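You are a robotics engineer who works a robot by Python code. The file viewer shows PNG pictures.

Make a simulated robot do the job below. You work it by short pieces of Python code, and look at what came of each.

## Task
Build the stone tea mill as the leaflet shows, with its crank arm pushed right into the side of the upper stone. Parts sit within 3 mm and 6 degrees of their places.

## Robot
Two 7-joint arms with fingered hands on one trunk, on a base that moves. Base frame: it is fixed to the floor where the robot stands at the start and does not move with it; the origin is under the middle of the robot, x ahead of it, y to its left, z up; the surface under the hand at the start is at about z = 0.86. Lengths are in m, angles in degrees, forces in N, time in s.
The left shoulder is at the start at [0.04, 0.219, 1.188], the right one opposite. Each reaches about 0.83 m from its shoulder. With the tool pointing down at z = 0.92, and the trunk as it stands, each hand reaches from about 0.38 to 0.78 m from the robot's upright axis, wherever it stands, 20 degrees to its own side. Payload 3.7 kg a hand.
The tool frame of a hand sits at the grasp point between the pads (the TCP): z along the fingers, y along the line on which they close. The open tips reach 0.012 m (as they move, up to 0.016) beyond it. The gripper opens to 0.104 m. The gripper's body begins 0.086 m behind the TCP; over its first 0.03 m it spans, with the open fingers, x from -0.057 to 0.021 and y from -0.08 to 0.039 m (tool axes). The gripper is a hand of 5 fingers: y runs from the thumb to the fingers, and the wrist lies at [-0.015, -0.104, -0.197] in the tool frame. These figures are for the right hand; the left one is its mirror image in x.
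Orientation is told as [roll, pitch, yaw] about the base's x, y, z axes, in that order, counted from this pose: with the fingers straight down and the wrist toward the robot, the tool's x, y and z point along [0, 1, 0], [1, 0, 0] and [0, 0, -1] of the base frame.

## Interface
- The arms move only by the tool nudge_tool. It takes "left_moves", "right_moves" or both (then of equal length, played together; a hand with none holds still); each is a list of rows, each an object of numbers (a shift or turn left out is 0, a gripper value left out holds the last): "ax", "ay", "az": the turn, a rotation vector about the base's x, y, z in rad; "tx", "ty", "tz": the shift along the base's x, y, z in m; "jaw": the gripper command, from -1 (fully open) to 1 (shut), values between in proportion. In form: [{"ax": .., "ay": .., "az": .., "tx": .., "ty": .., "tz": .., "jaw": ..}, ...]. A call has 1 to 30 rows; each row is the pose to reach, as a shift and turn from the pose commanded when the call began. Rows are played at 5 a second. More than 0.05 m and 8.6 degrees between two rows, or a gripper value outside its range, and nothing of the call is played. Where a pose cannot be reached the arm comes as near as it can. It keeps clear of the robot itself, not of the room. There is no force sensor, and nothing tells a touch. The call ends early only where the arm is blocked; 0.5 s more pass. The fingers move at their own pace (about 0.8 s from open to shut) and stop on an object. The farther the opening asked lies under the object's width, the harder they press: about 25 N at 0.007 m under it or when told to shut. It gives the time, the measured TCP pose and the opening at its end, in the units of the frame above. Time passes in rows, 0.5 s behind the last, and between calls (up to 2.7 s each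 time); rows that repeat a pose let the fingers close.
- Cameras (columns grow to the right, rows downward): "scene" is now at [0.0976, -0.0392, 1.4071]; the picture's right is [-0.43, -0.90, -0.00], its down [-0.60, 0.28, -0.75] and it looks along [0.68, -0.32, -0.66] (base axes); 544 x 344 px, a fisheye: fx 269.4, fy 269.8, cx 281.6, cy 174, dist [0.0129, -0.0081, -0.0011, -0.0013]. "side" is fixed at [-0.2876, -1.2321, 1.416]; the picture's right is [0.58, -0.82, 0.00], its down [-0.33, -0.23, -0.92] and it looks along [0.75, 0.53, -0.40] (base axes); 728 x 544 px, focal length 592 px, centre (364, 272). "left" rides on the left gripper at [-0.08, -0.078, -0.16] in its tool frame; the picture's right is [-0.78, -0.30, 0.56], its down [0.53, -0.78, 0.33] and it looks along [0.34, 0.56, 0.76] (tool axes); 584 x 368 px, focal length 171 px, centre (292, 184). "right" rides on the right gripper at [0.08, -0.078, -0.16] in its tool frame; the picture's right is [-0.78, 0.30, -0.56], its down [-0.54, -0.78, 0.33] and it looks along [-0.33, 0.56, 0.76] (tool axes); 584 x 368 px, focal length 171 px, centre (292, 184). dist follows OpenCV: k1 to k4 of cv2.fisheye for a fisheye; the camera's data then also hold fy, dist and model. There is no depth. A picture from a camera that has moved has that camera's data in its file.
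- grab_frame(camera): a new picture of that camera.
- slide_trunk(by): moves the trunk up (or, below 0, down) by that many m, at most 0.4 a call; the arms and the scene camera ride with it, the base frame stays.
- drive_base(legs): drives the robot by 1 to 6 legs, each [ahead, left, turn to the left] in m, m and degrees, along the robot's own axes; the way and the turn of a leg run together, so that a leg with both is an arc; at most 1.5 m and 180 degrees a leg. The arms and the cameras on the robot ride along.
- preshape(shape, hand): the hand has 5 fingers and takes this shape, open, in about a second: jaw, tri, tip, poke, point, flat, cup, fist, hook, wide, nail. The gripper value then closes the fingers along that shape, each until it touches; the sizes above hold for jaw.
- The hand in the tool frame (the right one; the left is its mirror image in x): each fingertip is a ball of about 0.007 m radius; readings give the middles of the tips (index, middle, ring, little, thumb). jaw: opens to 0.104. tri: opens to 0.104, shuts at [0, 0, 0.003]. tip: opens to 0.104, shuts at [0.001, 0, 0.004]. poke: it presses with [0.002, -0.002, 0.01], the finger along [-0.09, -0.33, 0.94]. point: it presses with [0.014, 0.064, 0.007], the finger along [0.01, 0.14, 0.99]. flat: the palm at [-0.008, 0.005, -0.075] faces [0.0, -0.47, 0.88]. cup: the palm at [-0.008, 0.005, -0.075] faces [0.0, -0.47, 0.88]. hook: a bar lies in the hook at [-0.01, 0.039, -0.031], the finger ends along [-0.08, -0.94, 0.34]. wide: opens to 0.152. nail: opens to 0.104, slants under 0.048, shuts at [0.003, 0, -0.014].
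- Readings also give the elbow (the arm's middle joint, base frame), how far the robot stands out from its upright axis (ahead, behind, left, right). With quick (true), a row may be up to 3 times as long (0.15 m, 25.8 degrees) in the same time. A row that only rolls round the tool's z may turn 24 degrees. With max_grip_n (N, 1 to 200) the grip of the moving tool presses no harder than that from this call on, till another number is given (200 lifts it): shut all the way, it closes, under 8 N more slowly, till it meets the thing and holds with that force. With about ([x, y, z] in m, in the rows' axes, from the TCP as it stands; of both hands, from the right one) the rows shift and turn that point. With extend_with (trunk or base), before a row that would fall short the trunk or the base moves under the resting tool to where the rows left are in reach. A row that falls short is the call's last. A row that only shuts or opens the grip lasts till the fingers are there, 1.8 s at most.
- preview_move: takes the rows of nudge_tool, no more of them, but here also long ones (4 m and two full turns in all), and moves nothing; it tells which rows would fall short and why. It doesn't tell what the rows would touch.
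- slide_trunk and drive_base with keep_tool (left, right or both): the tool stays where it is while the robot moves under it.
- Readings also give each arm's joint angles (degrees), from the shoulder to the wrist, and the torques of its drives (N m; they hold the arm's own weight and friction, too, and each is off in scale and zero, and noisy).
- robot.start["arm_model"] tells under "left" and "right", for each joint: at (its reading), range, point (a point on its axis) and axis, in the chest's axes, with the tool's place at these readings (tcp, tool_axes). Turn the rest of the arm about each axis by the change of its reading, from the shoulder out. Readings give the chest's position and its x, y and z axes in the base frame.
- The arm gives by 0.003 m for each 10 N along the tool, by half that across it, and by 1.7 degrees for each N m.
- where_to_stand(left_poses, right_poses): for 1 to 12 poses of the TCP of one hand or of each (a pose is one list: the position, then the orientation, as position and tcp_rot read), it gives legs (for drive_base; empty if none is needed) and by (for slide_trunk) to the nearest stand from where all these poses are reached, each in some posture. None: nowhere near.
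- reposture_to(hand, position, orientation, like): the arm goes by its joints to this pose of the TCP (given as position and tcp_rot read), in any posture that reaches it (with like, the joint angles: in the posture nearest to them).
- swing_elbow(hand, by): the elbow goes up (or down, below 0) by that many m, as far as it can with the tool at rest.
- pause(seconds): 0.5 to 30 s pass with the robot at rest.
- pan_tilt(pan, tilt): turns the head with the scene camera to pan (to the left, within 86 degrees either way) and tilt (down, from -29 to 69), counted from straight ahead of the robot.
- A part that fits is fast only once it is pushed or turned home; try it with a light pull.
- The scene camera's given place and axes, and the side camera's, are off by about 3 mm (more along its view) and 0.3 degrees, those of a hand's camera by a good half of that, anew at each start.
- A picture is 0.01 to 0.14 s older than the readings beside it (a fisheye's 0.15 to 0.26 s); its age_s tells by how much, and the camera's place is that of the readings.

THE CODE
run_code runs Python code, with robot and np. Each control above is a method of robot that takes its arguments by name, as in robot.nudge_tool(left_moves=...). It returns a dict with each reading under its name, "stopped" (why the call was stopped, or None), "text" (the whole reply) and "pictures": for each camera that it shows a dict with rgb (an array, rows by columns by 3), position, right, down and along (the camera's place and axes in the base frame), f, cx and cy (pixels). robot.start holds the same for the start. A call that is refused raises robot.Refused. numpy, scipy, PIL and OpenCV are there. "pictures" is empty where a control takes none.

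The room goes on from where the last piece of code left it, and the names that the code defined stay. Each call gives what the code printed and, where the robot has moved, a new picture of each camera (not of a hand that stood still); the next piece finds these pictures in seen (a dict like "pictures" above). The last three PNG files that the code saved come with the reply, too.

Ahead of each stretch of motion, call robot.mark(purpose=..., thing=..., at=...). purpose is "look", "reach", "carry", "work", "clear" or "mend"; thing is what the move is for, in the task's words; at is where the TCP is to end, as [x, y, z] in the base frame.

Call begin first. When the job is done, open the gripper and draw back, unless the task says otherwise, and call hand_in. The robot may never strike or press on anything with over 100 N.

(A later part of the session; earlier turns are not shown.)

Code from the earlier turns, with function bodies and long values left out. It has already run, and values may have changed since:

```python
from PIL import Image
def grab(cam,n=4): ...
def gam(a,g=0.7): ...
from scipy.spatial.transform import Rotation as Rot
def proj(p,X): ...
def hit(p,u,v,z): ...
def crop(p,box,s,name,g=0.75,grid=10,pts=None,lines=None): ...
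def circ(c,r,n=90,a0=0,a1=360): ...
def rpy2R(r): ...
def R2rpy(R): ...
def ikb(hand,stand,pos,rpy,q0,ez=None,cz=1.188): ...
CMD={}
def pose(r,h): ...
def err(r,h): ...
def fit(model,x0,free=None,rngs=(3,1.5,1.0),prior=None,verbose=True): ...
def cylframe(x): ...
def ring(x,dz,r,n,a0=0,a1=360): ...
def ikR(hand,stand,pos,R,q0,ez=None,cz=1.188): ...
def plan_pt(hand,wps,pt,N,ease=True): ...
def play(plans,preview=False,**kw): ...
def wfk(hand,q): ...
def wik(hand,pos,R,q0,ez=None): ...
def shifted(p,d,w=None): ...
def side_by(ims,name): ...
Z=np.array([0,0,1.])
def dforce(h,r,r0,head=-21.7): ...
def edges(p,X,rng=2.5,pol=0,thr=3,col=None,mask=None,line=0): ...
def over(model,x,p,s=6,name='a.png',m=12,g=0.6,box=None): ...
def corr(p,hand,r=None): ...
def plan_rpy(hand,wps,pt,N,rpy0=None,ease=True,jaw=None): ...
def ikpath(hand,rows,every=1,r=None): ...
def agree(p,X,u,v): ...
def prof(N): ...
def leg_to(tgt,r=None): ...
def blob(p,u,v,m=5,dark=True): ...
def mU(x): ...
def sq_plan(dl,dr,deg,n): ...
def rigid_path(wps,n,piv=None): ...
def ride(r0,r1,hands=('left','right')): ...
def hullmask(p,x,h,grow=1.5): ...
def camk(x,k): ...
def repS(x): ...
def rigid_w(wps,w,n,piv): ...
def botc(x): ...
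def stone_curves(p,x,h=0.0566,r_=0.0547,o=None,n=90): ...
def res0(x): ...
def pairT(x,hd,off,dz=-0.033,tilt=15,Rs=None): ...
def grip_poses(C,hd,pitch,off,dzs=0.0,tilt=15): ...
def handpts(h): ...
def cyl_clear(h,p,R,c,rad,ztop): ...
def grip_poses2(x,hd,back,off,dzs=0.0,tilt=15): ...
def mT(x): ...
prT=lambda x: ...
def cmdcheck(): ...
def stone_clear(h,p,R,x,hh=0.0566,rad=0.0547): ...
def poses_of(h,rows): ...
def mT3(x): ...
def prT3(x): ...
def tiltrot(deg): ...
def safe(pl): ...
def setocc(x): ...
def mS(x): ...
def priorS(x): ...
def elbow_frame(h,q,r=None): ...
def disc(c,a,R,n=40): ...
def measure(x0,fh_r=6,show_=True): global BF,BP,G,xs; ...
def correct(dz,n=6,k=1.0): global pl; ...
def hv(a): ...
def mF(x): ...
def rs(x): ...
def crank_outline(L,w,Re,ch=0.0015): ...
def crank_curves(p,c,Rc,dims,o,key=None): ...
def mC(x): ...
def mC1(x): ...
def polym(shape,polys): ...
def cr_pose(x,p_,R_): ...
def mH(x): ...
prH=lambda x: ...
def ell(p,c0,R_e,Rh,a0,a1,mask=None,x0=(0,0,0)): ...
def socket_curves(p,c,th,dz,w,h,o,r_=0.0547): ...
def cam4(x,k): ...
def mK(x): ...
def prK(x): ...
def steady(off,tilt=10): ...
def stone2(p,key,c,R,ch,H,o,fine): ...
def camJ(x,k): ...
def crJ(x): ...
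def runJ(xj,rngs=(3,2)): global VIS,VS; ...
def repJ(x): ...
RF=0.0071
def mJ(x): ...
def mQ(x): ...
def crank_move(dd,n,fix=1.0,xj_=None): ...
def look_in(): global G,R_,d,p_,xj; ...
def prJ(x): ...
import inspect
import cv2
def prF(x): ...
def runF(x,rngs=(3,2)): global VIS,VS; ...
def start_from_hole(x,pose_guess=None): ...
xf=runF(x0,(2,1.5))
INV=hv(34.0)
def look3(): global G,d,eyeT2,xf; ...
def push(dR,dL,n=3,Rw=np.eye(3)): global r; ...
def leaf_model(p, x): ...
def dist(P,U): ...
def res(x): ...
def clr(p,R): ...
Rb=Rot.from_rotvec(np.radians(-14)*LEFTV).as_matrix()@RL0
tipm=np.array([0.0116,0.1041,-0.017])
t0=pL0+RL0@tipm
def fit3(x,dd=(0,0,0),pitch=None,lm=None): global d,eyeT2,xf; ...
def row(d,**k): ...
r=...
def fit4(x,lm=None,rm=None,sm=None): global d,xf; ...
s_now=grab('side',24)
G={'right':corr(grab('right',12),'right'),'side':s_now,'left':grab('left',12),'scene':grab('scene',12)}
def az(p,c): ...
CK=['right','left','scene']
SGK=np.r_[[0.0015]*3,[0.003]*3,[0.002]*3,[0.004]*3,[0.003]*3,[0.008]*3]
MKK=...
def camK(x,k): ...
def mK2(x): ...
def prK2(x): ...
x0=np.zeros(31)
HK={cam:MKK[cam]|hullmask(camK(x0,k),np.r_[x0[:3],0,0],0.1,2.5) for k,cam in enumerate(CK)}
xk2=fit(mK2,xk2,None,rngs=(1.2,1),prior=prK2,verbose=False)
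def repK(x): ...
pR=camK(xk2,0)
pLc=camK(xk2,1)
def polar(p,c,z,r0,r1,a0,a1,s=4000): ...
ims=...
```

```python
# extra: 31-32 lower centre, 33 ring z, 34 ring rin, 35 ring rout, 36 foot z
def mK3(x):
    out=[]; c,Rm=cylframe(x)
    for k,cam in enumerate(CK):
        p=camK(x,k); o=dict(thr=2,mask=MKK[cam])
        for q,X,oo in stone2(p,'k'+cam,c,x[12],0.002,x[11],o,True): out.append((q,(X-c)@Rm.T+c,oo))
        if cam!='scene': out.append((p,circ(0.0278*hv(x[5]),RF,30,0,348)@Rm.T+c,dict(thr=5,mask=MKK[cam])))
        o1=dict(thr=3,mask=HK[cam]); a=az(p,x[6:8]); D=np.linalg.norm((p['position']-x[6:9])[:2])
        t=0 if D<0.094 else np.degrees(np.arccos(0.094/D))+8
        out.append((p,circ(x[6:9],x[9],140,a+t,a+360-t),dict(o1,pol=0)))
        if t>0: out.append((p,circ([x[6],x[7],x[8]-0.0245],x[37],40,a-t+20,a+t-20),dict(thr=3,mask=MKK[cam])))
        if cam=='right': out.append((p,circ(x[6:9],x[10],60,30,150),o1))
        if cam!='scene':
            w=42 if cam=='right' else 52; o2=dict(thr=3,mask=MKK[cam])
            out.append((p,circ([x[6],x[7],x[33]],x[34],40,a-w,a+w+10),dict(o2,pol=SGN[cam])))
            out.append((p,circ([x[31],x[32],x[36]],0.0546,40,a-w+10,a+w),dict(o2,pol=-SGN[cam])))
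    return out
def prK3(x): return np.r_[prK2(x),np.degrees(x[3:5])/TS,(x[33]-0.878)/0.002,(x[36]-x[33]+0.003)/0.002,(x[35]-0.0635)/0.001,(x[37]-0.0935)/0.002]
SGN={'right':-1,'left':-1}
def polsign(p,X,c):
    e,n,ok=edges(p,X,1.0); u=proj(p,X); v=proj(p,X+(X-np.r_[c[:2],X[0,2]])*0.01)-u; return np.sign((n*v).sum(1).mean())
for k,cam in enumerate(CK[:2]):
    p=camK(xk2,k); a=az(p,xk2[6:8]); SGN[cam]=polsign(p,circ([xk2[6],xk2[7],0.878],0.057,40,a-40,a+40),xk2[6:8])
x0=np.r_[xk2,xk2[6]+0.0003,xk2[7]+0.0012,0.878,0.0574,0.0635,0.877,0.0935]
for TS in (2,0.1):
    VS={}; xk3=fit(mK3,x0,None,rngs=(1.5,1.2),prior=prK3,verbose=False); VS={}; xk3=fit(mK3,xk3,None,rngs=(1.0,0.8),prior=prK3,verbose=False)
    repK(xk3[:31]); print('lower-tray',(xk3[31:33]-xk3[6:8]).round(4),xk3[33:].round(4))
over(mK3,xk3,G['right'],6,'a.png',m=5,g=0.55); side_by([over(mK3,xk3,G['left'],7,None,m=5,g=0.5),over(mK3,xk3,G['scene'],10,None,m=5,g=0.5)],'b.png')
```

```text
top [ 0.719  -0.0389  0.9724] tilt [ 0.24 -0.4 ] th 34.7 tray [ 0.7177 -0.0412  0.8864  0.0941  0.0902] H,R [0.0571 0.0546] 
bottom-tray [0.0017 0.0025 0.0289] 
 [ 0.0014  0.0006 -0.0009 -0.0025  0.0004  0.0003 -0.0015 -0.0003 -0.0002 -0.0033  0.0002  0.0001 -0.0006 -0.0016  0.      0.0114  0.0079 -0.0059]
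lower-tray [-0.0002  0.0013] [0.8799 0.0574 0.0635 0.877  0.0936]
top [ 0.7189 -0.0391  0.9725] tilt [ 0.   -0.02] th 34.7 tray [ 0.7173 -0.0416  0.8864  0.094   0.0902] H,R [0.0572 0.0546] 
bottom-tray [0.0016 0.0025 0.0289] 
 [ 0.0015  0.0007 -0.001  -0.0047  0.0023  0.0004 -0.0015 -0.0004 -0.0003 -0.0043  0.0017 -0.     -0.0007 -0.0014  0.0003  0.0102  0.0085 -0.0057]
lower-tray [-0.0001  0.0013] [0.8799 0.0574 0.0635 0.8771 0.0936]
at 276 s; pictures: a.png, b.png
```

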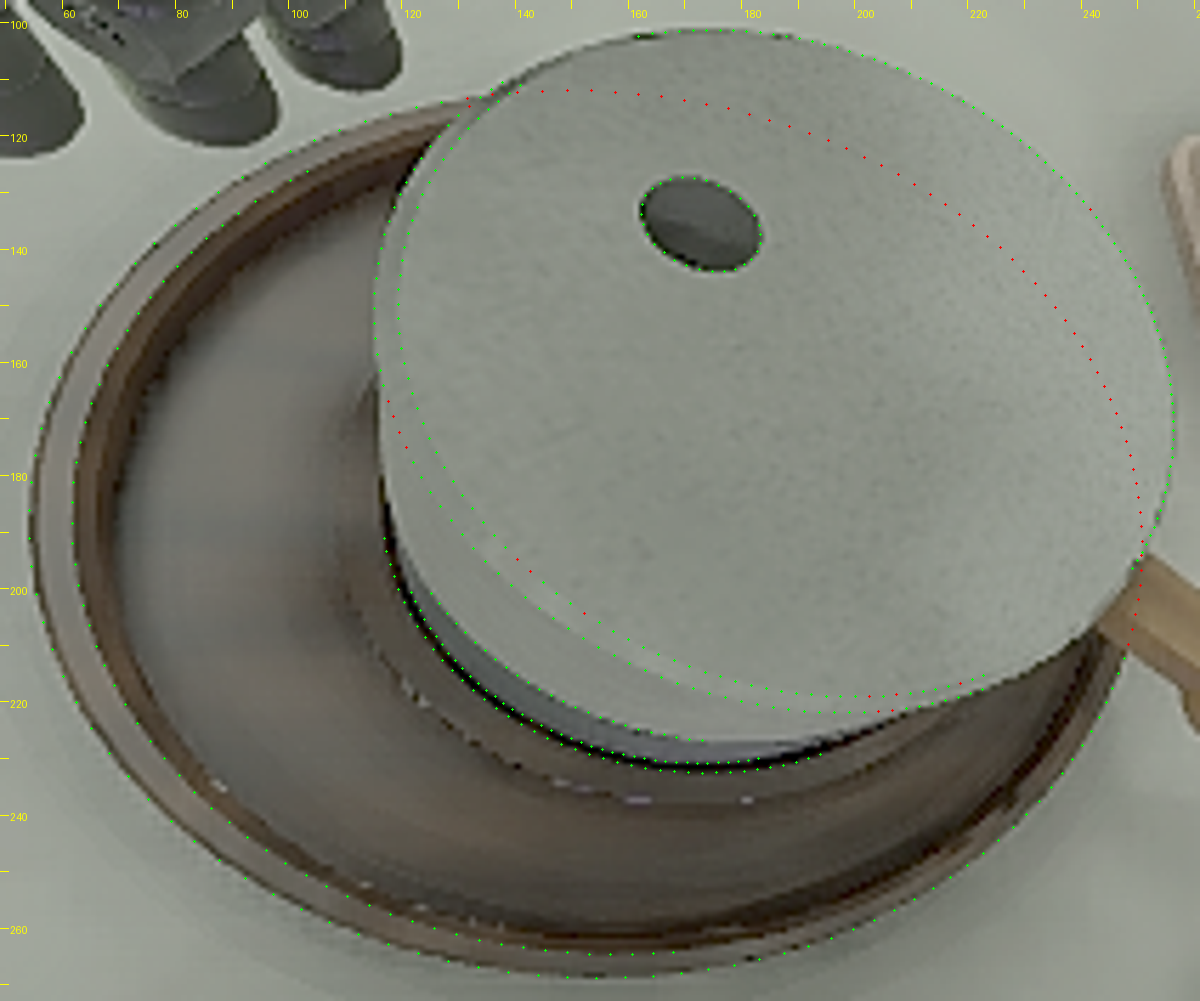

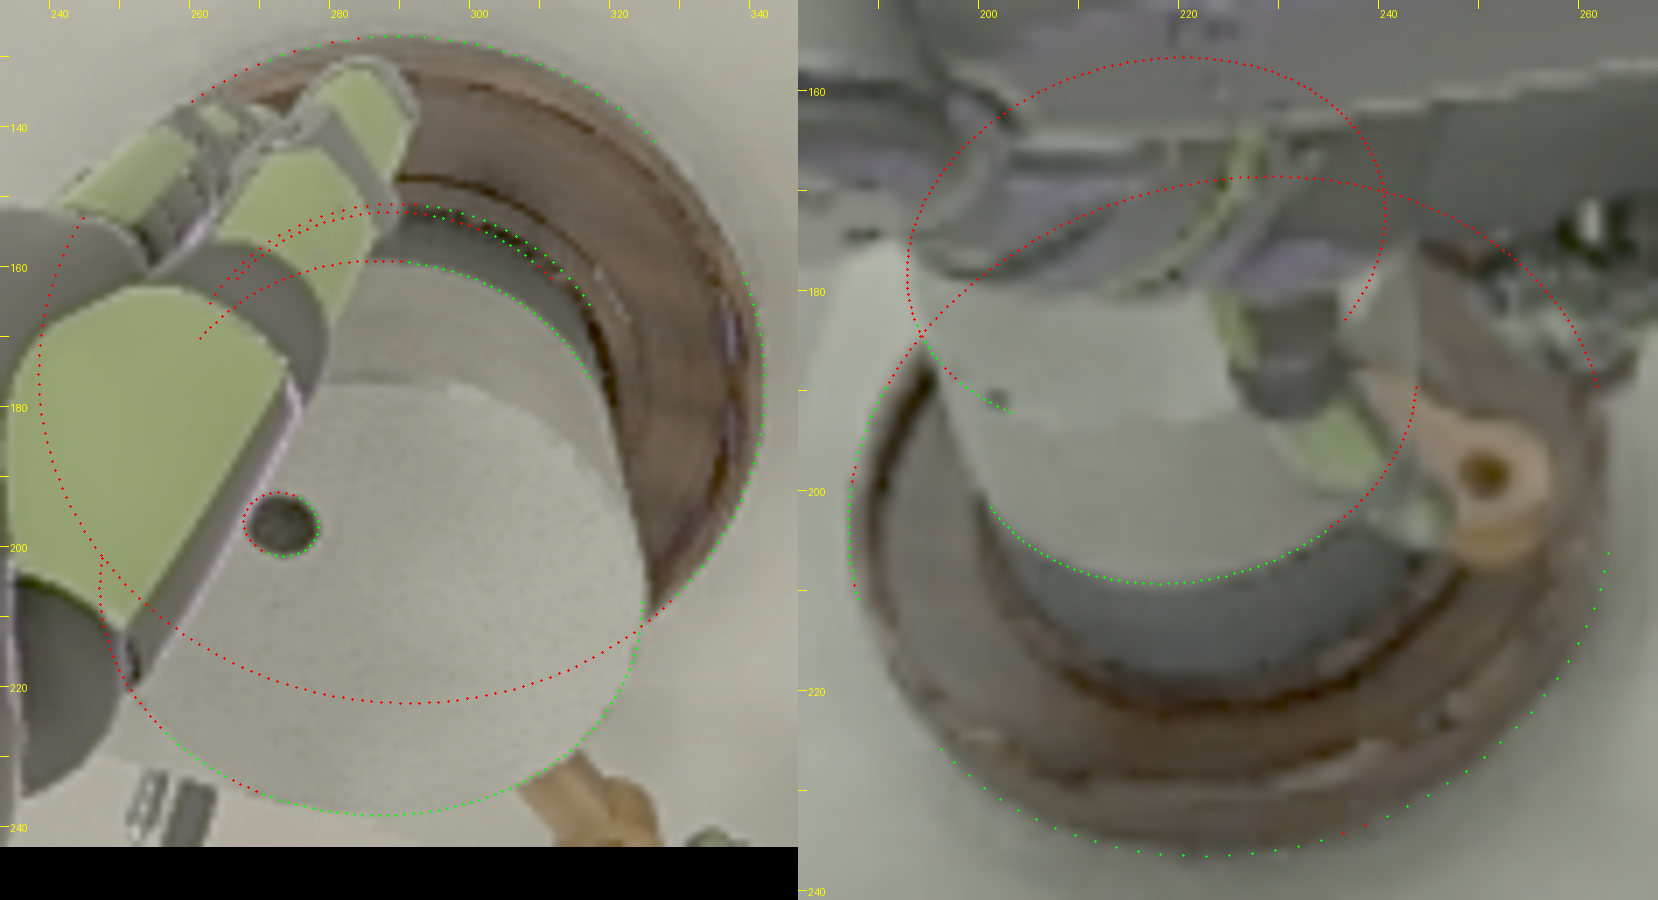

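```python
SCn=xk3[:3].copy(); TC=xk3[6:9].copy()
pL0,RL0=CMD['left']; tn=pL0+RL0@tipm
Rz=Rot.from_euler('z',22,degrees=True).as_matrix(); DIR=hv(56)
cpos=lambda s,dz=0: SCn+Rz@((t0-Z*0.03+INV*s)-SCn)+Z*dz
Rb2=Rz@Rb
plL=plan_pt('left',[(cpos(0.009,0.002),Rb2,2),(cpos(-0.0055),Rb2,1.6)],tipm,8)
for q in plL[0]:
    Rr=Rot.from_rotvec([q['ax'],q['ay'],q['az']]).as_matrix()@RL0; print(round(cyl_clear('left',pL0+np.array([q['tx'],q['ty'],q['tz']]),Rr,SCn,0.0546,SCn[2])*1000,1),end=' ')
ikpath('left',plL[0],2); print(safe({'left':plL}))
```

```text
left max step 0.005 7.5
17.2 12.4 8.3 5.5 2.8 -2.2 -6.8 -9.3 0 [ 0.745 -0.053  1.01 ] [ 56.  26. 105.] [ 78.  37. -69.  75. -82.  97. -79.] 0.0 el [0.639 0.264 1.15 ] cam [ 0.866 -0.047  1.162]
2 [ 0.743 -0.053  1.002] [ 56.  26. 119.] [ 76.  42. -68.  84. -84.  91. -62.] 0.0 el [0.63  0.29  1.142] cam [ 0.86  -0.018  1.155]
4 [ 0.737 -0.054  0.999] [ 56.  26. 123.] [ 75.  43. -68.  88. -84.  89. -57.] 0.0 el [0.627 0.297 1.14 ] cam [ 0.852 -0.012  1.151]
6 [ 0.733 -0.063  0.998] [ 56.  26. 123.] [ 75.  42. -68.  88. -85.  88. -55.] 0.0 el [0.629 0.293 1.139] cam [ 0.847 -0.021  1.15 ]
7 [ 0.732 -0.065  0.998] [ 56.  26. 123.] [ 75.  42. -68.  88. -85.  88. -55.] 0.0 el [0.629 0.291 1.139] cam [ 0.847 -0.023  1.15 ]
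every row is in reach | mismatch 0.0013
True
at 276 s; pictures: scene, side
```

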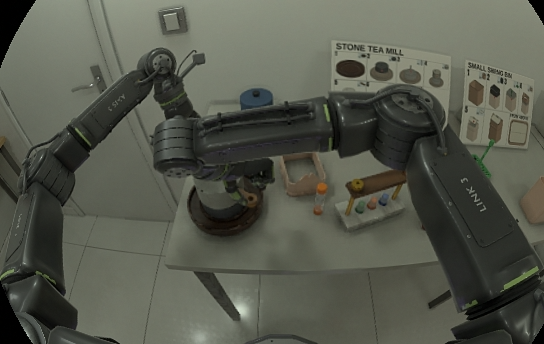

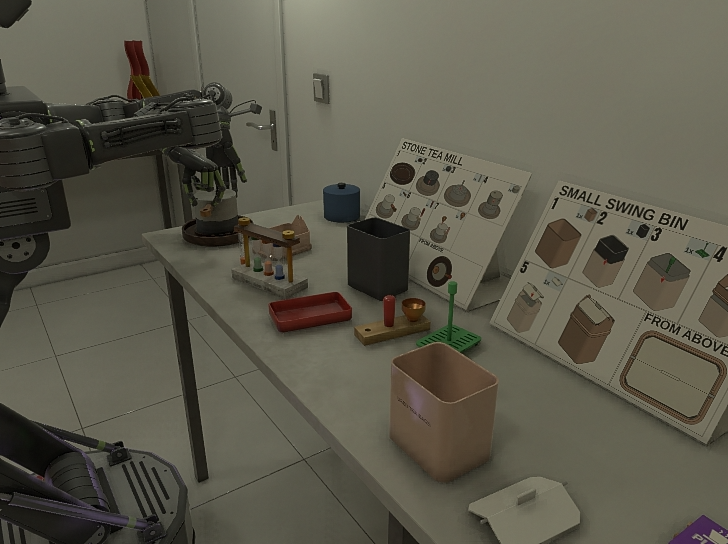

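```python
robot.mark(purpose='mend',thing='centre the upper stone again after the push',at=[float(v) for v in plL[1][0]])
r_l0=r
r=play({'left':plL}); print(dforce('left',r,r_l0), r['left_fingertips'])
Gk=G
def stack_right(x,mask,show_=True):
    """right camera only, camera offsets re-fitted on the tray, stone height and sizes fixed"""
    global G,VS,CK,HK
    G=dict(G); G['right']=corr(grab('right',10),'right'); ck=CK; CK=['right']; MKK['right']=mask
    x0=x.copy()
    fh=hit(camK(x0,0),*blob(G['right'],*proj(camK(x0,0),x0[:3]+0.0278*hv(x0[5])),20),x0[2]); x0[:2]=(fh-0.0278*hv(x0[5]))[:2]; print('by hole',(x0[:2]-x[:2]).round(4))
    HK['right']=mask|hullmask(camK(x0,0),np.r_[x0[:3],0,0],0.1,2.5)|polym((368,584),[[(235,185),(290,185),(290,240),(250,240),(250,215)]])
    fr=[0,1,5,6,7,31,32]
    VS={}; x1=fit(mK3,x0,fr,rngs=(2.5,1.5),prior=prK3,verbose=False); VS={}; x1=fit(mK3,x1,fr,rngs=(1.0,0.8),prior=prK3,verbose=False)
    print('upper',x1[:2].round(4),'th',x1[5].round(1),'tray',x1[6:8].round(4),'upper-tray',(x1[:2]-x1[6:8]).round(4),'lower-tray',(x1[31:33]-x1[6:8]).round(4))
    if show_: over(mK3,x1,G['right'],6,'a.png',m=5,g=0.55)
    CK=ck; return x1
crop(grab('right',4),(30,60,290,280),4,'b.png',g=0.55)
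```

```text
left err [-1.7  0.7  0.5] [-28.44 -42.46 -21.78]
t 278.5 stopped None base [0.2177, -0.0016, -20.7] chest [0.2214, 0.0008, 1.1962]
left [0.7307, -0.0648, 0.9983] [-0.8, 57.8, 58.7] gap 0.0003 q [75.0, 42.1, -68.2, 89.2, -84.9, 88.9, -54.4] el [0.6276, 0.2875, 1.1391] tq [10.35, -0.11, 4.81, 1.01, 0.75, -0.59, -0.09]
(array([0.4, 2.9, 0. ]), array([ 0.43, -1.11, -0.1 , -0.5 , -0.02,  0.03,  0.07])) [[-0.0106, 0.0959, -0.0255], [0.0107, 0.1085, -0.0212], [0.0335, 0.1011, -0.0253], [0.0549, 0.0754, -0.0353], [-0.0406, 0.057, -0.0465]]
at 278 s; pictures: scene, left, side, b.png
```

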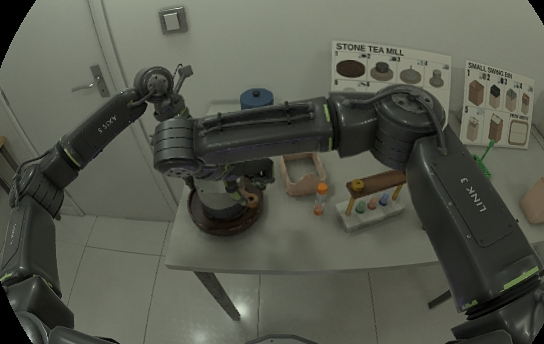

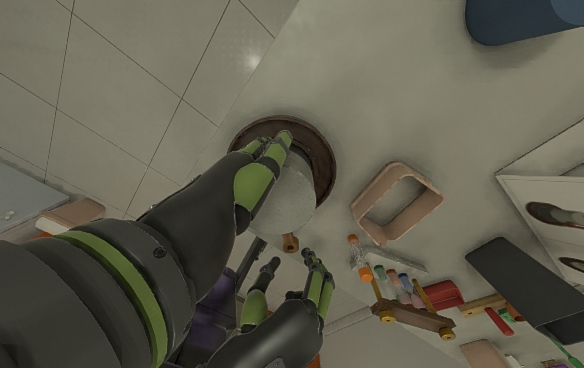

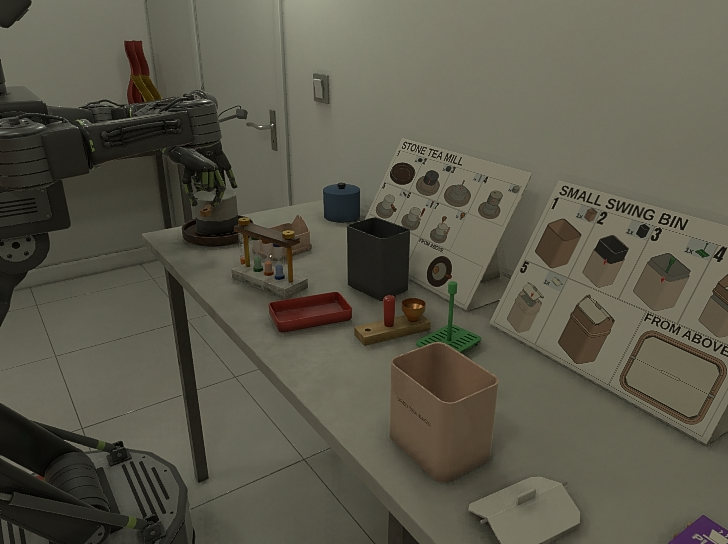

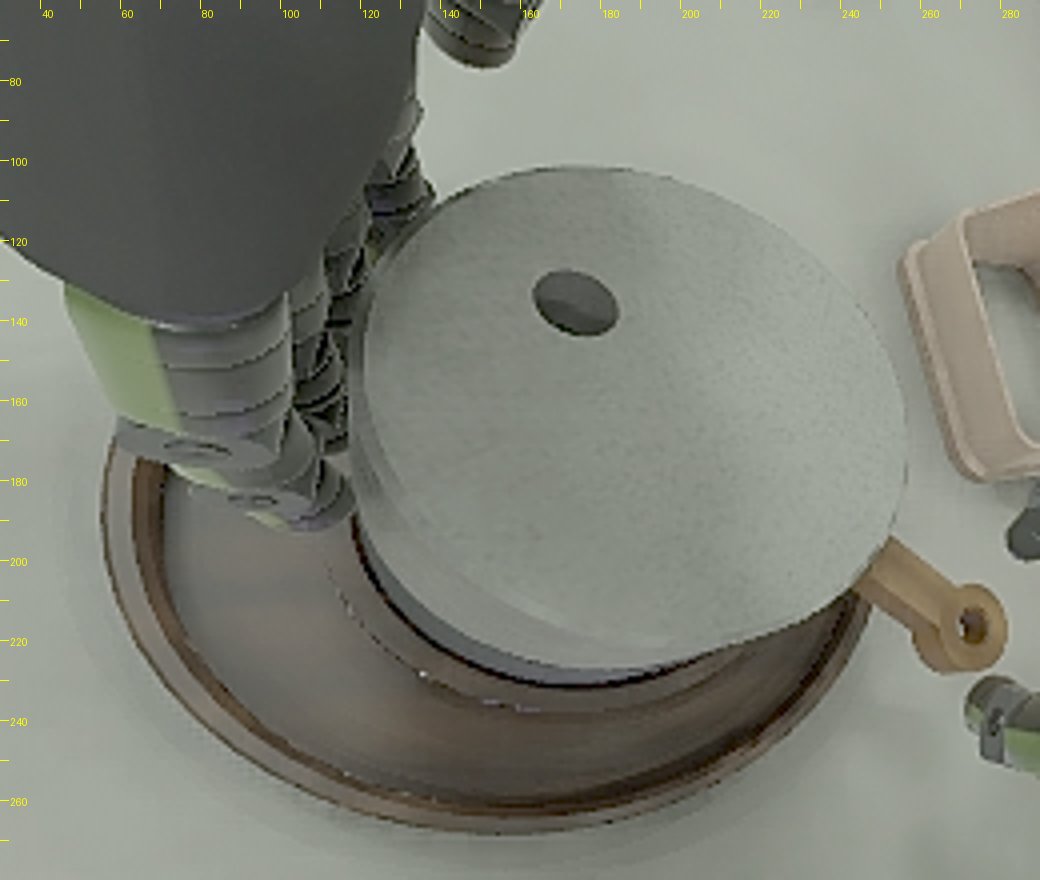

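```python
mL=polym((368,584),[[(0,0),(145,0),(145,108),(125,135),(121,195),(95,198),(50,172),(0,172)]])
xk4=stack_right(xk3,mL)
```

```text
by hole [-0.0006  0.0002]
upper [ 0.7187 -0.0393] th 34.3 tray [ 0.717  -0.0418] upper-tray [0.0017 0.0025] lower-tray [-0.0001  0.0012]
at 278 s; pictures: a.png
```

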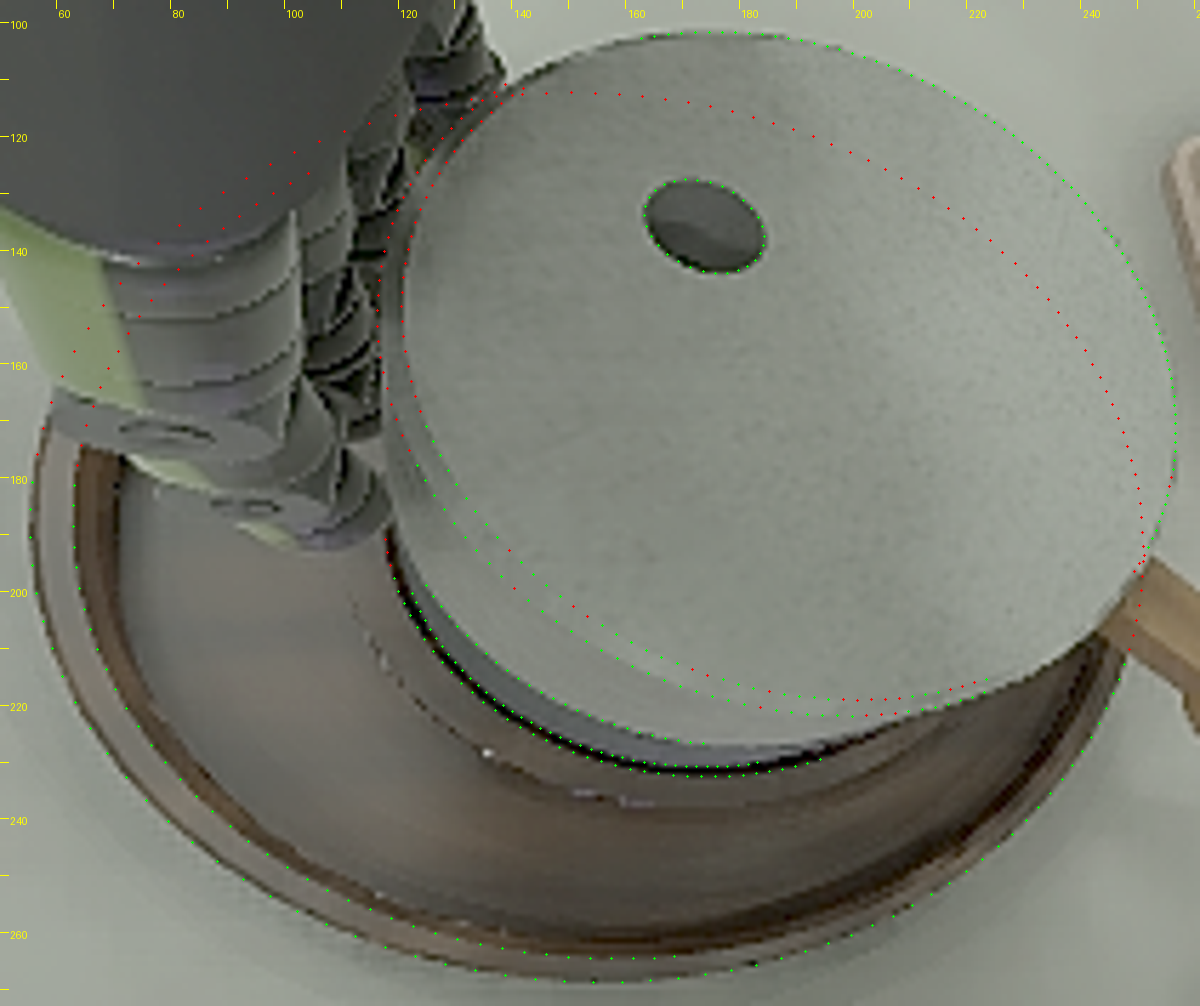

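```python
def lpush(s,n=3):
    global r
    pl=plan_pt('left',[(CMD['left'][0]-s*DIR,None,1)],np.zeros(3),n); r=play({'left':pl}); print(dforce('left',r,r_l0))
lpush(0.005)
mL=polym((368,584),[[(0,0),(150,0),(150,108),(130,135),(125,198),(95,202),(50,176),(0,176)]])
xk5=stack_right(xk4,mL)
```

```text
left max step 0.002 0.0
left err [ 0.8  3.2 -1.3] [-27.96 -42.74 -22.08]
t 279.6 stopped None base [0.2177, -0.0016, -20.8] chest [0.2211, 0.0006, 1.1963]
left [0.7304, -0.0664, 0.9965] [-1.0, 57.2, 58.5] gap 0.0003 q [75.1, 41.8, -68.4, 89.7, -85.5, 89.0, -53.8] el [0.6295, 0.2892, 1.1396] tq [10.38, -2.23, 5.03, 1.64, 1.85, -0.78, -0.08]
(array([ 2.6,  6.1, -1. ]), array([ 0.62, -1.53, -0.14, -0.93,  0.04,  0.06, -0.01]))
by hole [ 0.     -0.0022]
Traceback (most recent call last):
  File "code192", line 6, in <module>
    xk5=stack_right(xk4,mL)
  File "code190", line 13, in stack_right
    VS={}; x1=fit(mK3,x0,fr,rngs=(2.5,1.5),prior=prK3,verbose=False); VS={}; x1=fit(mK3,x1,fr,rngs=(1.0,0.8),prior=prK3,verbose=False)
              ~~~^^^^^^^^^^^^^^^^^^^^^^^^^^^^^^^^^^^^^^^^^^^^^^^^^^^
  File "code13", line 32, in fit
    r=least_squares(res,x[free],loss='soft_l1',f_scale=0.25,x_scale='jac'); x[free]=r.x
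  File "code13", line 29, in res
    out=[(((proj(p,X)-e)*n).sum(1))[ok] for (p,X,o),(e,n,ok) in zip(model(y),E)]
            ~~~~~~~~~^~
ValueError: operands could not be broadcast together with shapes (40,2) (60,2)
at 280 s; pictures: scene, side
```

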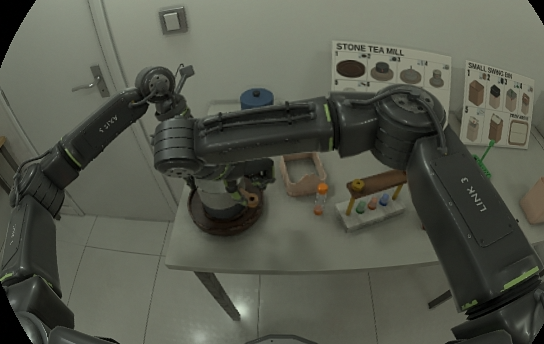

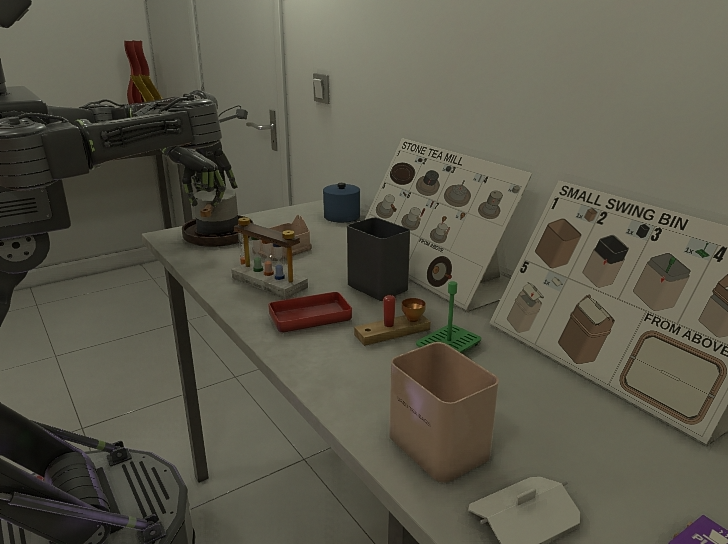

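```python
src=inspect.getsource(mK3).replace("t=0 if D<0.094 else","t=0 if cam=='right' else"); exec(src)
CK=['right','left','scene']
def stack_right(x,mask,show_=True):
    global G,VS,CK,HK
    G=dict(G); q={k:v for k,v in Gk['right'].items() if k in ('position','right','down','along','f','cx','cy')}; q['rgb']=grab('right',10)['rgb']; G['right']=q
    ck=CK; CK=['right']; MKK['right']=mask
    try:
        x0=x.copy()
        fh=hit(camK(x0,0),*blob(G['right'],*proj(camK(x0,0),x0[:3]+0.0278*hv(x0[5])),20),x0[2]); x0[:2]=(fh-0.0278*hv(x0[5]))[:2]; print('by hole',(x0[:2]-x[:2]).round(4))
        HK['right']=mask|hullmask(camK(x0,0),np.r_[x0[:3],0,0],0.1,2.5)|polym((368,584),[[(235,185),(290,185),(290,240),(250,240),(250,215)]])
        fr=[0,1,5,6,7,31,32]
        VS={}; x1=fit(mK3,x0,fr,rngs=(2.5,1.5),prior=prK3,verbose=False); VS={}; x1=fit(mK3,x1,fr,rngs=(1.0,0.8),prior=prK3,verbose=False)
        print('upper',x1[:2].round(4),'th',x1[5].round(1),'tray',x1[6:8].round(4),'upper-tray',(x1[:2]-x1[6:8]).round(4),'lower-tray',(x1[31:33]-x1[6:8]).round(4))
        if show_: over(mK3,x1,G['right'],6,'a.png',m=5,g=0.55)
    finally: CK=ck
    return x1
xk5=stack_right(xk3,mL)
```

```text
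by hole [-0.0012 -0.0011]
upper [ 0.718  -0.0405] th 34.4 tray [ 0.7168 -0.0423] upper-tray [0.0013 0.0018] lower-tray [-0.0002  0.001 ]
at 280 s; pictures: a.png
```

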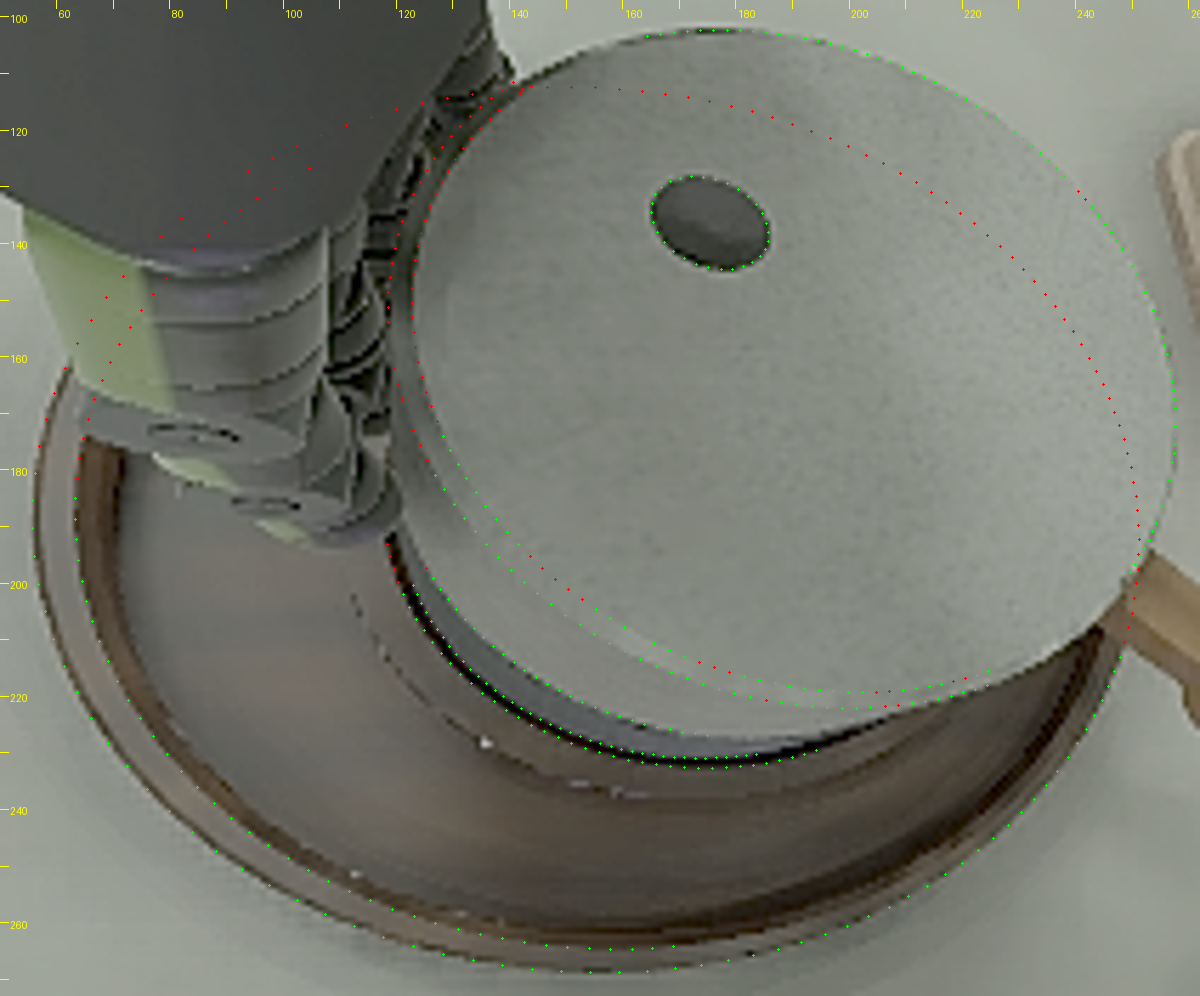

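```python
lpush(0.0026,2)
mL=polym((368,584),[[(0,0),(154,0),(154,108),(134,135),(128,198),(95,202),(50,176),(0,176)]])
xk6=stack_right(xk5,mL)
```

```text
left max step 0.001 0.0
left err [1.3 3.7 0.4] [-27.79 -42.8  -22.17]
t 280.3 stopped None base [0.2177, -0.0016, -20.8] chest [0.2215, 0.001, 1.1963]
left [0.7294, -0.0681, 0.9982] [-1.0, 57.0, 58.5] gap 0.0003 q [75.2, 41.6, -68.4, 89.8, -85.6, 89.1, -53.3] el [0.6302, 0.2902, 1.1431] tq [10.52, -3.57, 5.06, 1.89, 2.3, -1.01, -0.03]
(array([ 3.3,  7.8, -1.1]), array([ 0.87, -1.93, -0.23, -1.15,  0.03,  0.07,  0.03]))
by hole [-0.0016 -0.0019]
upper [ 0.7168 -0.0429] th 34.2 tray [ 0.7164 -0.0427] upper-tray [ 0.0004 -0.0002] lower-tray [-0.0003  0.0009]
at 280 s; pictures: scene, side, a.png
```

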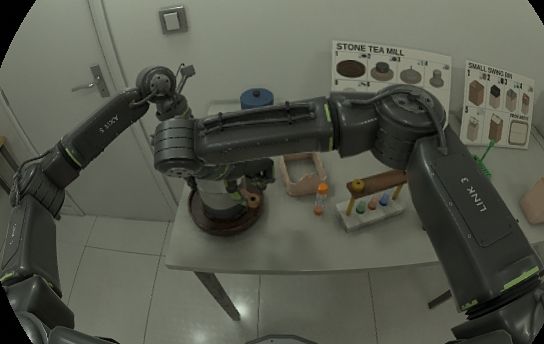

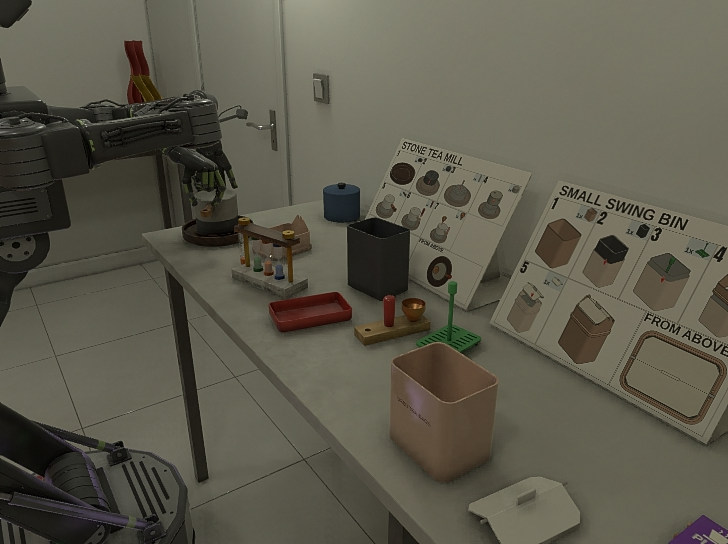

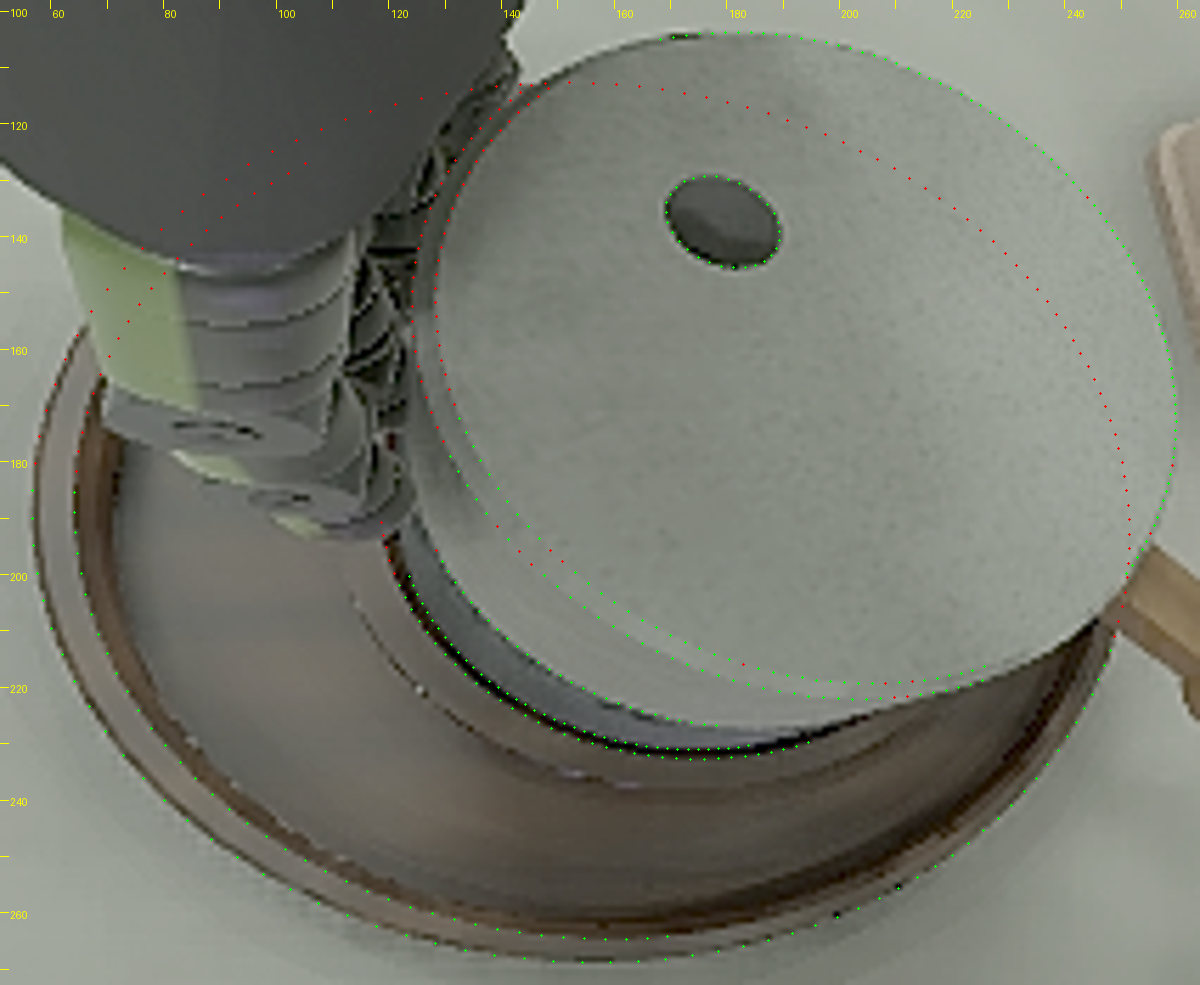

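```python
HND=np.array([0.534,-0.708,0.939])
pL0,RL0=CMD['left']; p0,R0=CMD['right']
N=24
plR=plan_rpy('right',[([0.645,-0.13,1.05],[-6,-1,-50],0.09),([0.655,-0.30,1.085],[-2,0,-55],0.17),([0.58,-0.52,1.075],[0,0,-72],0.23),([HND[0],HND[1]+0.01,1.02],[0,0,-88],0.21),([HND[0],HND[1],0.968],[0,0,-90],0.09)],np.zeros(3),N,jaw=0.3)
ikpath('right',plR[0],3)
pe_=pL0+0.115*DIR+0.05*Z
plL=plan_pt('left',[(pL0+0.025*DIR+0.002*Z,None,0.8),(pe_,None,1.6)],np.zeros(3),9)
plL=(plL[0]+[dict(plL[0][-1]) for i in range(N-9)],plL[1])
ikpath('left',plL[0][:9],4)
pl_now=grab('left',1); q=shifted(pl_now,pe_-pL0)
for X in ([0.638,-0.095,0.96],[0.638,-0.095,1.03],[0.74,-0.026,0.974],[0.74,-0.026,1.03],[0.717,-0.041,0.974]): print(proj(q,np.array(X)).round(0))
PL={'right':plR,'left':plL}; print(safe(PL))
print('pot',hit(s_now,341,218,0.862))
```

```text
right N 24 max step 0.041 21.4
0 [ 0.64  -0.097  0.997] [ -2.  -0. -12.] [ 100.  -12. -102.   80.   81. -112.  130.] 0.0 el [ 0.49  -0.245  1.248] cam [0.705 0.022 1.137]
3 [ 0.647 -0.148  1.059] [ -6.  -1. -51.] [ 117.  -20. -128.   56.  123. -112.  139.] 0.0017 el [ 0.469 -0.196  1.321] cam [ 0.78  -0.09   1.189]
6 [ 0.654 -0.26   1.083] [ -3.  -0. -54.] [ 121.   -6. -132.   62.  119. -108.  131.] 0.0 el [ 0.453 -0.271  1.347] cam [ 0.785 -0.213  1.22 ]
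9 [ 0.643 -0.367  1.084] [ -1.   0. -59.] [ 121.    6. -137.   64.  115. -105.  127.] 0.0 el [ 0.429 -0.336  1.351] cam [ 0.774 -0.335  1.225]
12 [ 0.599 -0.469  1.079] [ -0.   0. -68.] [ 123.   19. -143.   68.  112. -102.  126.] 0.0 el [ 0.39  -0.396  1.352] cam [ 0.732 -0.457  1.222]
15 [ 0.566 -0.571  1.068] [  0.   0. -76.] [ 119.   28. -144.   57.  106. -103.  119.] 0.0 el [ 0.37  -0.437  1.323] cam [ 0.698 -0.579  1.211]
18 [ 0.539 -0.673  1.039] [  0.   0. -85.] [ 102.   26. -144.   20.  104. -103.  100.] 0.0 el [ 0.399 -0.441  1.242] cam [ 0.668 -0.702  1.182]
21 [ 0.534 -0.706  0.992] [  0.   0. -89.] [  87.   26.  -52.    8.   17. -104.   95.] 0.008 el [ 0.406 -0.438  1.193] cam [ 0.661 -0.744  1.136]
23 [ 0.534 -0.708  0.968] [  0.   0. -90.] [  83.   25.  -35.    8.    1. -102.   96.] 0.0092 el [ 0.405 -0.438  1.181] cam [ 0.661 -0.748  1.111]
left max step 0.024 0.0
0 [ 0.73  -0.069  0.998] [ 56.  26. 123.] [ 75.  41. -68.  89. -85.  88. -54.] 0.0 el [0.63  0.289 1.138] cam [ 0.845 -0.027  1.15 ]
4 [ 0.758 -0.028  1.009] [ 56.  26. 123.] [ 76.  45. -67.  84. -83.  91. -62.] 0.0 el [0.625 0.307 1.145] cam [0.872 0.014 1.162]
8 [0.792 0.024 1.048] [ 56.  26. 123.] [ 81.  48. -66.  76. -81.  98. -70.] 0.0 el [0.622 0.32  1.167] cam [0.907 0.066 1.2  ]
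[325. 264.]
[330. 300.]
[315. 222.]
[318. 249.]
[318. 234.]
right hand would fall short: row 20, 21, 22, 23, 24 (row 20: the arm is stretched; short by 0.013 m and 1.0 degrees; no clear posture reaches the last pose from here; it does with the base 0.1 m ahead and 0.0 to the left; it does with the tool turned by [-5.0, -29.0, -3.0] degrees about the base axe | mismatch 0.0023
False
pot [ 1.0276 -0.216   0.862 ]
at 280 s; pictures: scene, side
```

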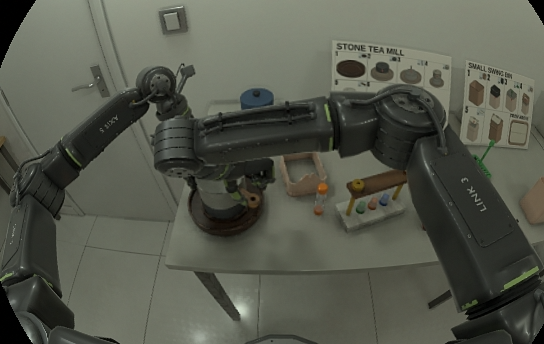

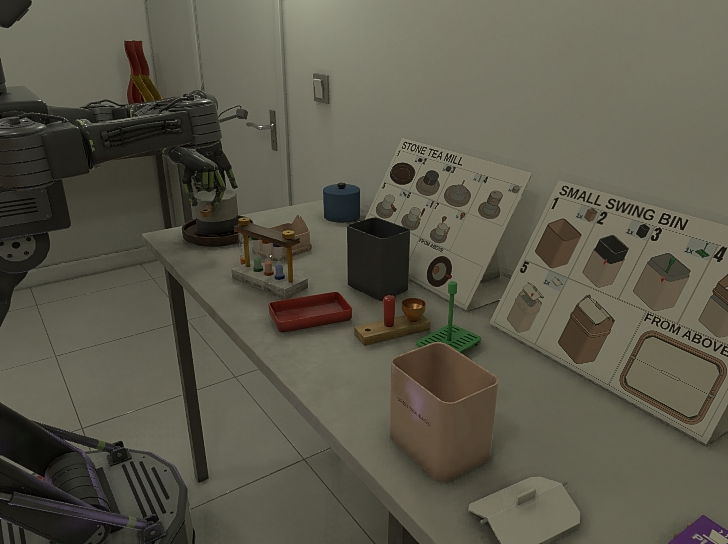

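```python
import types,dis,builtins
mine={'p0','R0','eye','tipmid','tgt','pl','rows','PL','T','S','Hh','T2','dist','res','best','f','x','p','o','dv','X','Xs','q','nm','ps','e0','c','Rc','Rw','plR','plL','pL0','RL0','push','row','e1','rowsR','rowsL','clr','Rb','t0','tipm','dz','dx','Rr','a','u','ims','pR','k','cam','TS','TC','tn','Rz','DIR','src','N','pe_','HND','CK','HK','d','cm','p_','R_','x0','pics','fn','az','X0','SGN','mL','polar','cpos','s_now','s_old'}
def gl(co):
    s={i.argval for i in dis.get_instructions(co) if i.opname=='LOAD_GLOBAL'}
    for c_ in co.co_consts:
        if isinstance(c_,types.CodeType): s|=gl(c_)
    return s
for nm_,fn_ in list(globals().items()):
    if isinstance(fn_,types.FunctionType) and fn_.__code__.co_filename.startswith('code') and int(fn_.__code__.co_filename[4:])<160:
        s_=gl(fn_.__code__)&mine
        if s_: print(nm_,fn_.__code__.co_filename,s_)
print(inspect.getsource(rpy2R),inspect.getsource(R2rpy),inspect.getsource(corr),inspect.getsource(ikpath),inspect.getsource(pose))
```

```text
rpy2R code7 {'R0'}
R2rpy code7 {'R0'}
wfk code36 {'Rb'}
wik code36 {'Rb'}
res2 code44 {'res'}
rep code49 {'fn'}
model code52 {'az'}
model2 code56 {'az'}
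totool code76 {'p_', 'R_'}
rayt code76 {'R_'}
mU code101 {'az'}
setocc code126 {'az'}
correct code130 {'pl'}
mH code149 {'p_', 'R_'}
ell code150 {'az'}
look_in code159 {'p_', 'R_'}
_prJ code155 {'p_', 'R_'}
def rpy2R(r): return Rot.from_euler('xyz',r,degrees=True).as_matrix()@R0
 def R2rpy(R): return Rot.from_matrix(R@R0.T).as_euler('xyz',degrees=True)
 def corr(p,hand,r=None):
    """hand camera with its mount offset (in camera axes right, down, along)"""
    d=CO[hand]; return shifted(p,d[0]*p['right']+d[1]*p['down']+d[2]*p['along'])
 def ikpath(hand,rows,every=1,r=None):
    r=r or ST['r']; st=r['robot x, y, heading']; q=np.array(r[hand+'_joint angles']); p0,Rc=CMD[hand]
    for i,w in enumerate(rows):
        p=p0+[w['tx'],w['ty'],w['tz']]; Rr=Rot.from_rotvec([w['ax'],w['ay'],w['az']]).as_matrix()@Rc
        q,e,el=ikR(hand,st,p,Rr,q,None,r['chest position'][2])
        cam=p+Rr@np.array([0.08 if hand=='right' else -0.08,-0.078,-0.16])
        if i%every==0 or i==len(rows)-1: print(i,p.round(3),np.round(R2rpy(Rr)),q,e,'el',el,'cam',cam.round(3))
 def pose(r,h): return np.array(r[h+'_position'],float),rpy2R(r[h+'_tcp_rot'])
at 280 s; pictures: none, as the robot has not moved
```

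```python
_TOOL0=np.array([[0,1,0],[1,0,0],[0,0,-1.]])
def rpy2R(r): return Rot.from_euler('xyz',r,degrees=True).as_matrix()@_TOOL0
def R2rpy(R): return Rot.from_matrix(R@_TOOL0.T).as_euler('xyz',degrees=True)
R0=_TOOL0.copy()
print(err(r,'left'),err(r,'right'),R2rpy(CMD['right'][1]),R2rpy(CMD['left'][1]))
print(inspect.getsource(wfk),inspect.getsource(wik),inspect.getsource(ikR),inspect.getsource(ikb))
users=[n_ for n_,f_ in list(globals().items()) if isinstance(f_,types.FunctionType) and gl(f_.__code__)&{'wfk','wik'}]; print(users)
```

```text
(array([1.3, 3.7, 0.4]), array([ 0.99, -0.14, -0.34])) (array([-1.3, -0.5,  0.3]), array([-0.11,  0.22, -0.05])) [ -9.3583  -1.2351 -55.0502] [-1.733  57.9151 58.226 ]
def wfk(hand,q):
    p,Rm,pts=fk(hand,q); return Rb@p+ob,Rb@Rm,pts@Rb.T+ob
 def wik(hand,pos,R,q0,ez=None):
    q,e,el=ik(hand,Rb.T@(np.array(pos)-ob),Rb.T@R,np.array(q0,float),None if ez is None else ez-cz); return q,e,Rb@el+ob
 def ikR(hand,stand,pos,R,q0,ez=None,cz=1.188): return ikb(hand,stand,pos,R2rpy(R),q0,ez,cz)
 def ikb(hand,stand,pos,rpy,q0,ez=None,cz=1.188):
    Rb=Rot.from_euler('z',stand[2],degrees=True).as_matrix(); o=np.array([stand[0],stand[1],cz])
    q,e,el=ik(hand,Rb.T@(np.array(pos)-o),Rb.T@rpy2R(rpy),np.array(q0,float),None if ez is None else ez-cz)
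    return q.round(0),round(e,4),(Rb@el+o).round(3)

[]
at 280 s; pictures: none, as the robot has not moved
```

```python
NR=24
plR=plan_rpy('right',[([0.645,-0.13,1.05],[-6,-1,-50],0.09),([0.655,-0.30,1.08],[-2,0,-55],0.17),([0.58,-0.52,1.07],[0,0,-72],0.23),([HND[0],HND[1]+0.01,1.02],[0,0,-88],0.21),([HND[0],HND[1],0.968],[0,0,-90],0.09)],np.zeros(3),NR,jaw=0.3)
ikpath('right',plR[0],2)
PL={'right':plR,'left':plL}; print(safe(PL))
```

```text
right N 24 max step 0.041 3.2
0 [ 0.64  -0.097  0.997] [ -9.  -1. -54.] [  96.   -7.  -96.   89.   69. -112.  121.] 0.0 el [ 0.488 -0.275  1.226] cam [0.675 0.029 1.142]
2 [ 0.644 -0.125  1.047] [ -6.  -1. -50.] [ 100.    0.  -92.   95.   70. -111.  116.] 0.0 el [ 0.475 -0.312  1.255] cam [ 0.667 -0.001  1.196]
4 [ 0.65  -0.181  1.067] [ -4.  -1. -51.] [ 102.   10.  -91.   99.   69. -110.  112.] 0.0 el [ 0.453 -0.362  1.262] cam [ 0.671 -0.062  1.22 ]
6 [ 0.654 -0.26   1.078] [ -3.  -0. -53.] [ 102.   22.  -91.  101.   67. -106.  105.] 0.0 el [ 0.415 -0.418  1.263] cam [ 0.678 -0.146  1.234]
8 [ 0.652 -0.333  1.08 ] [ -2.   0. -57.] [ 102.   32.  -91.  101.   65. -103.   99.] 0.0 el [ 0.378 -0.457  1.257] cam [ 0.679 -0.221  1.237]
10 [ 0.63  -0.402  1.078] [ -1.   0. -62.] [ 102.   42.  -91.  103.   63. -101.   97.] 0.0 el [ 0.334 -0.489  1.249] cam [ 0.665 -0.294  1.237]
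12 [ 0.599 -0.469  1.074] [ -0.   0. -68.] [ 102.   52.  -92.  104.   62. -100.   94.] 0.0 el [ 0.287 -0.513  1.241] cam [ 0.644 -0.366  1.234]
14 [ 0.576 -0.534  1.069] [  0.   0. -73.] [101.  59. -93. 100.  60. -97.  90.] 0.0 el [ 0.252 -0.524  1.233] cam [ 0.63  -0.437  1.229]
16 [ 0.555 -0.608  1.057] [  0.   0. -79.] [100.  63. -94.  92.  58. -93.  85.] 0.0 el [ 0.23  -0.53   1.226] cam [ 0.62  -0.517  1.217]
18 [ 0.539 -0.673  1.038] [  0.   0. -85.] [ 98.  64. -95.  81.  57. -87.  81.] 0.0 el [ 0.225 -0.531  1.218] cam [ 0.612 -0.589  1.198]
20 [ 0.534 -0.701  1.013] [  0.   0. -89.] [ 95.  63. -96.  75.  56. -83.  82.] 0.0 el [ 0.23  -0.531  1.211] cam [ 0.612 -0.621  1.173]
22 [ 0.534 -0.708  0.976] [  0.   0. -90.] [ 92.  62. -97.  73.  56. -79.  85.] 0.0 el [ 0.236 -0.53   1.2  ] cam [ 0.614 -0.63   1.136]
23 [ 0.534 -0.708  0.968] [  0.   0. -90.] [ 91.  62. -98.  72.  55. -78.  85.] 0.0 el [ 0.237 -0.53   1.198] cam [ 0.614 -0.63   1.128]
every row is in reach | mismatch 0.0021
True
at 280 s; pictures: scene, side
```

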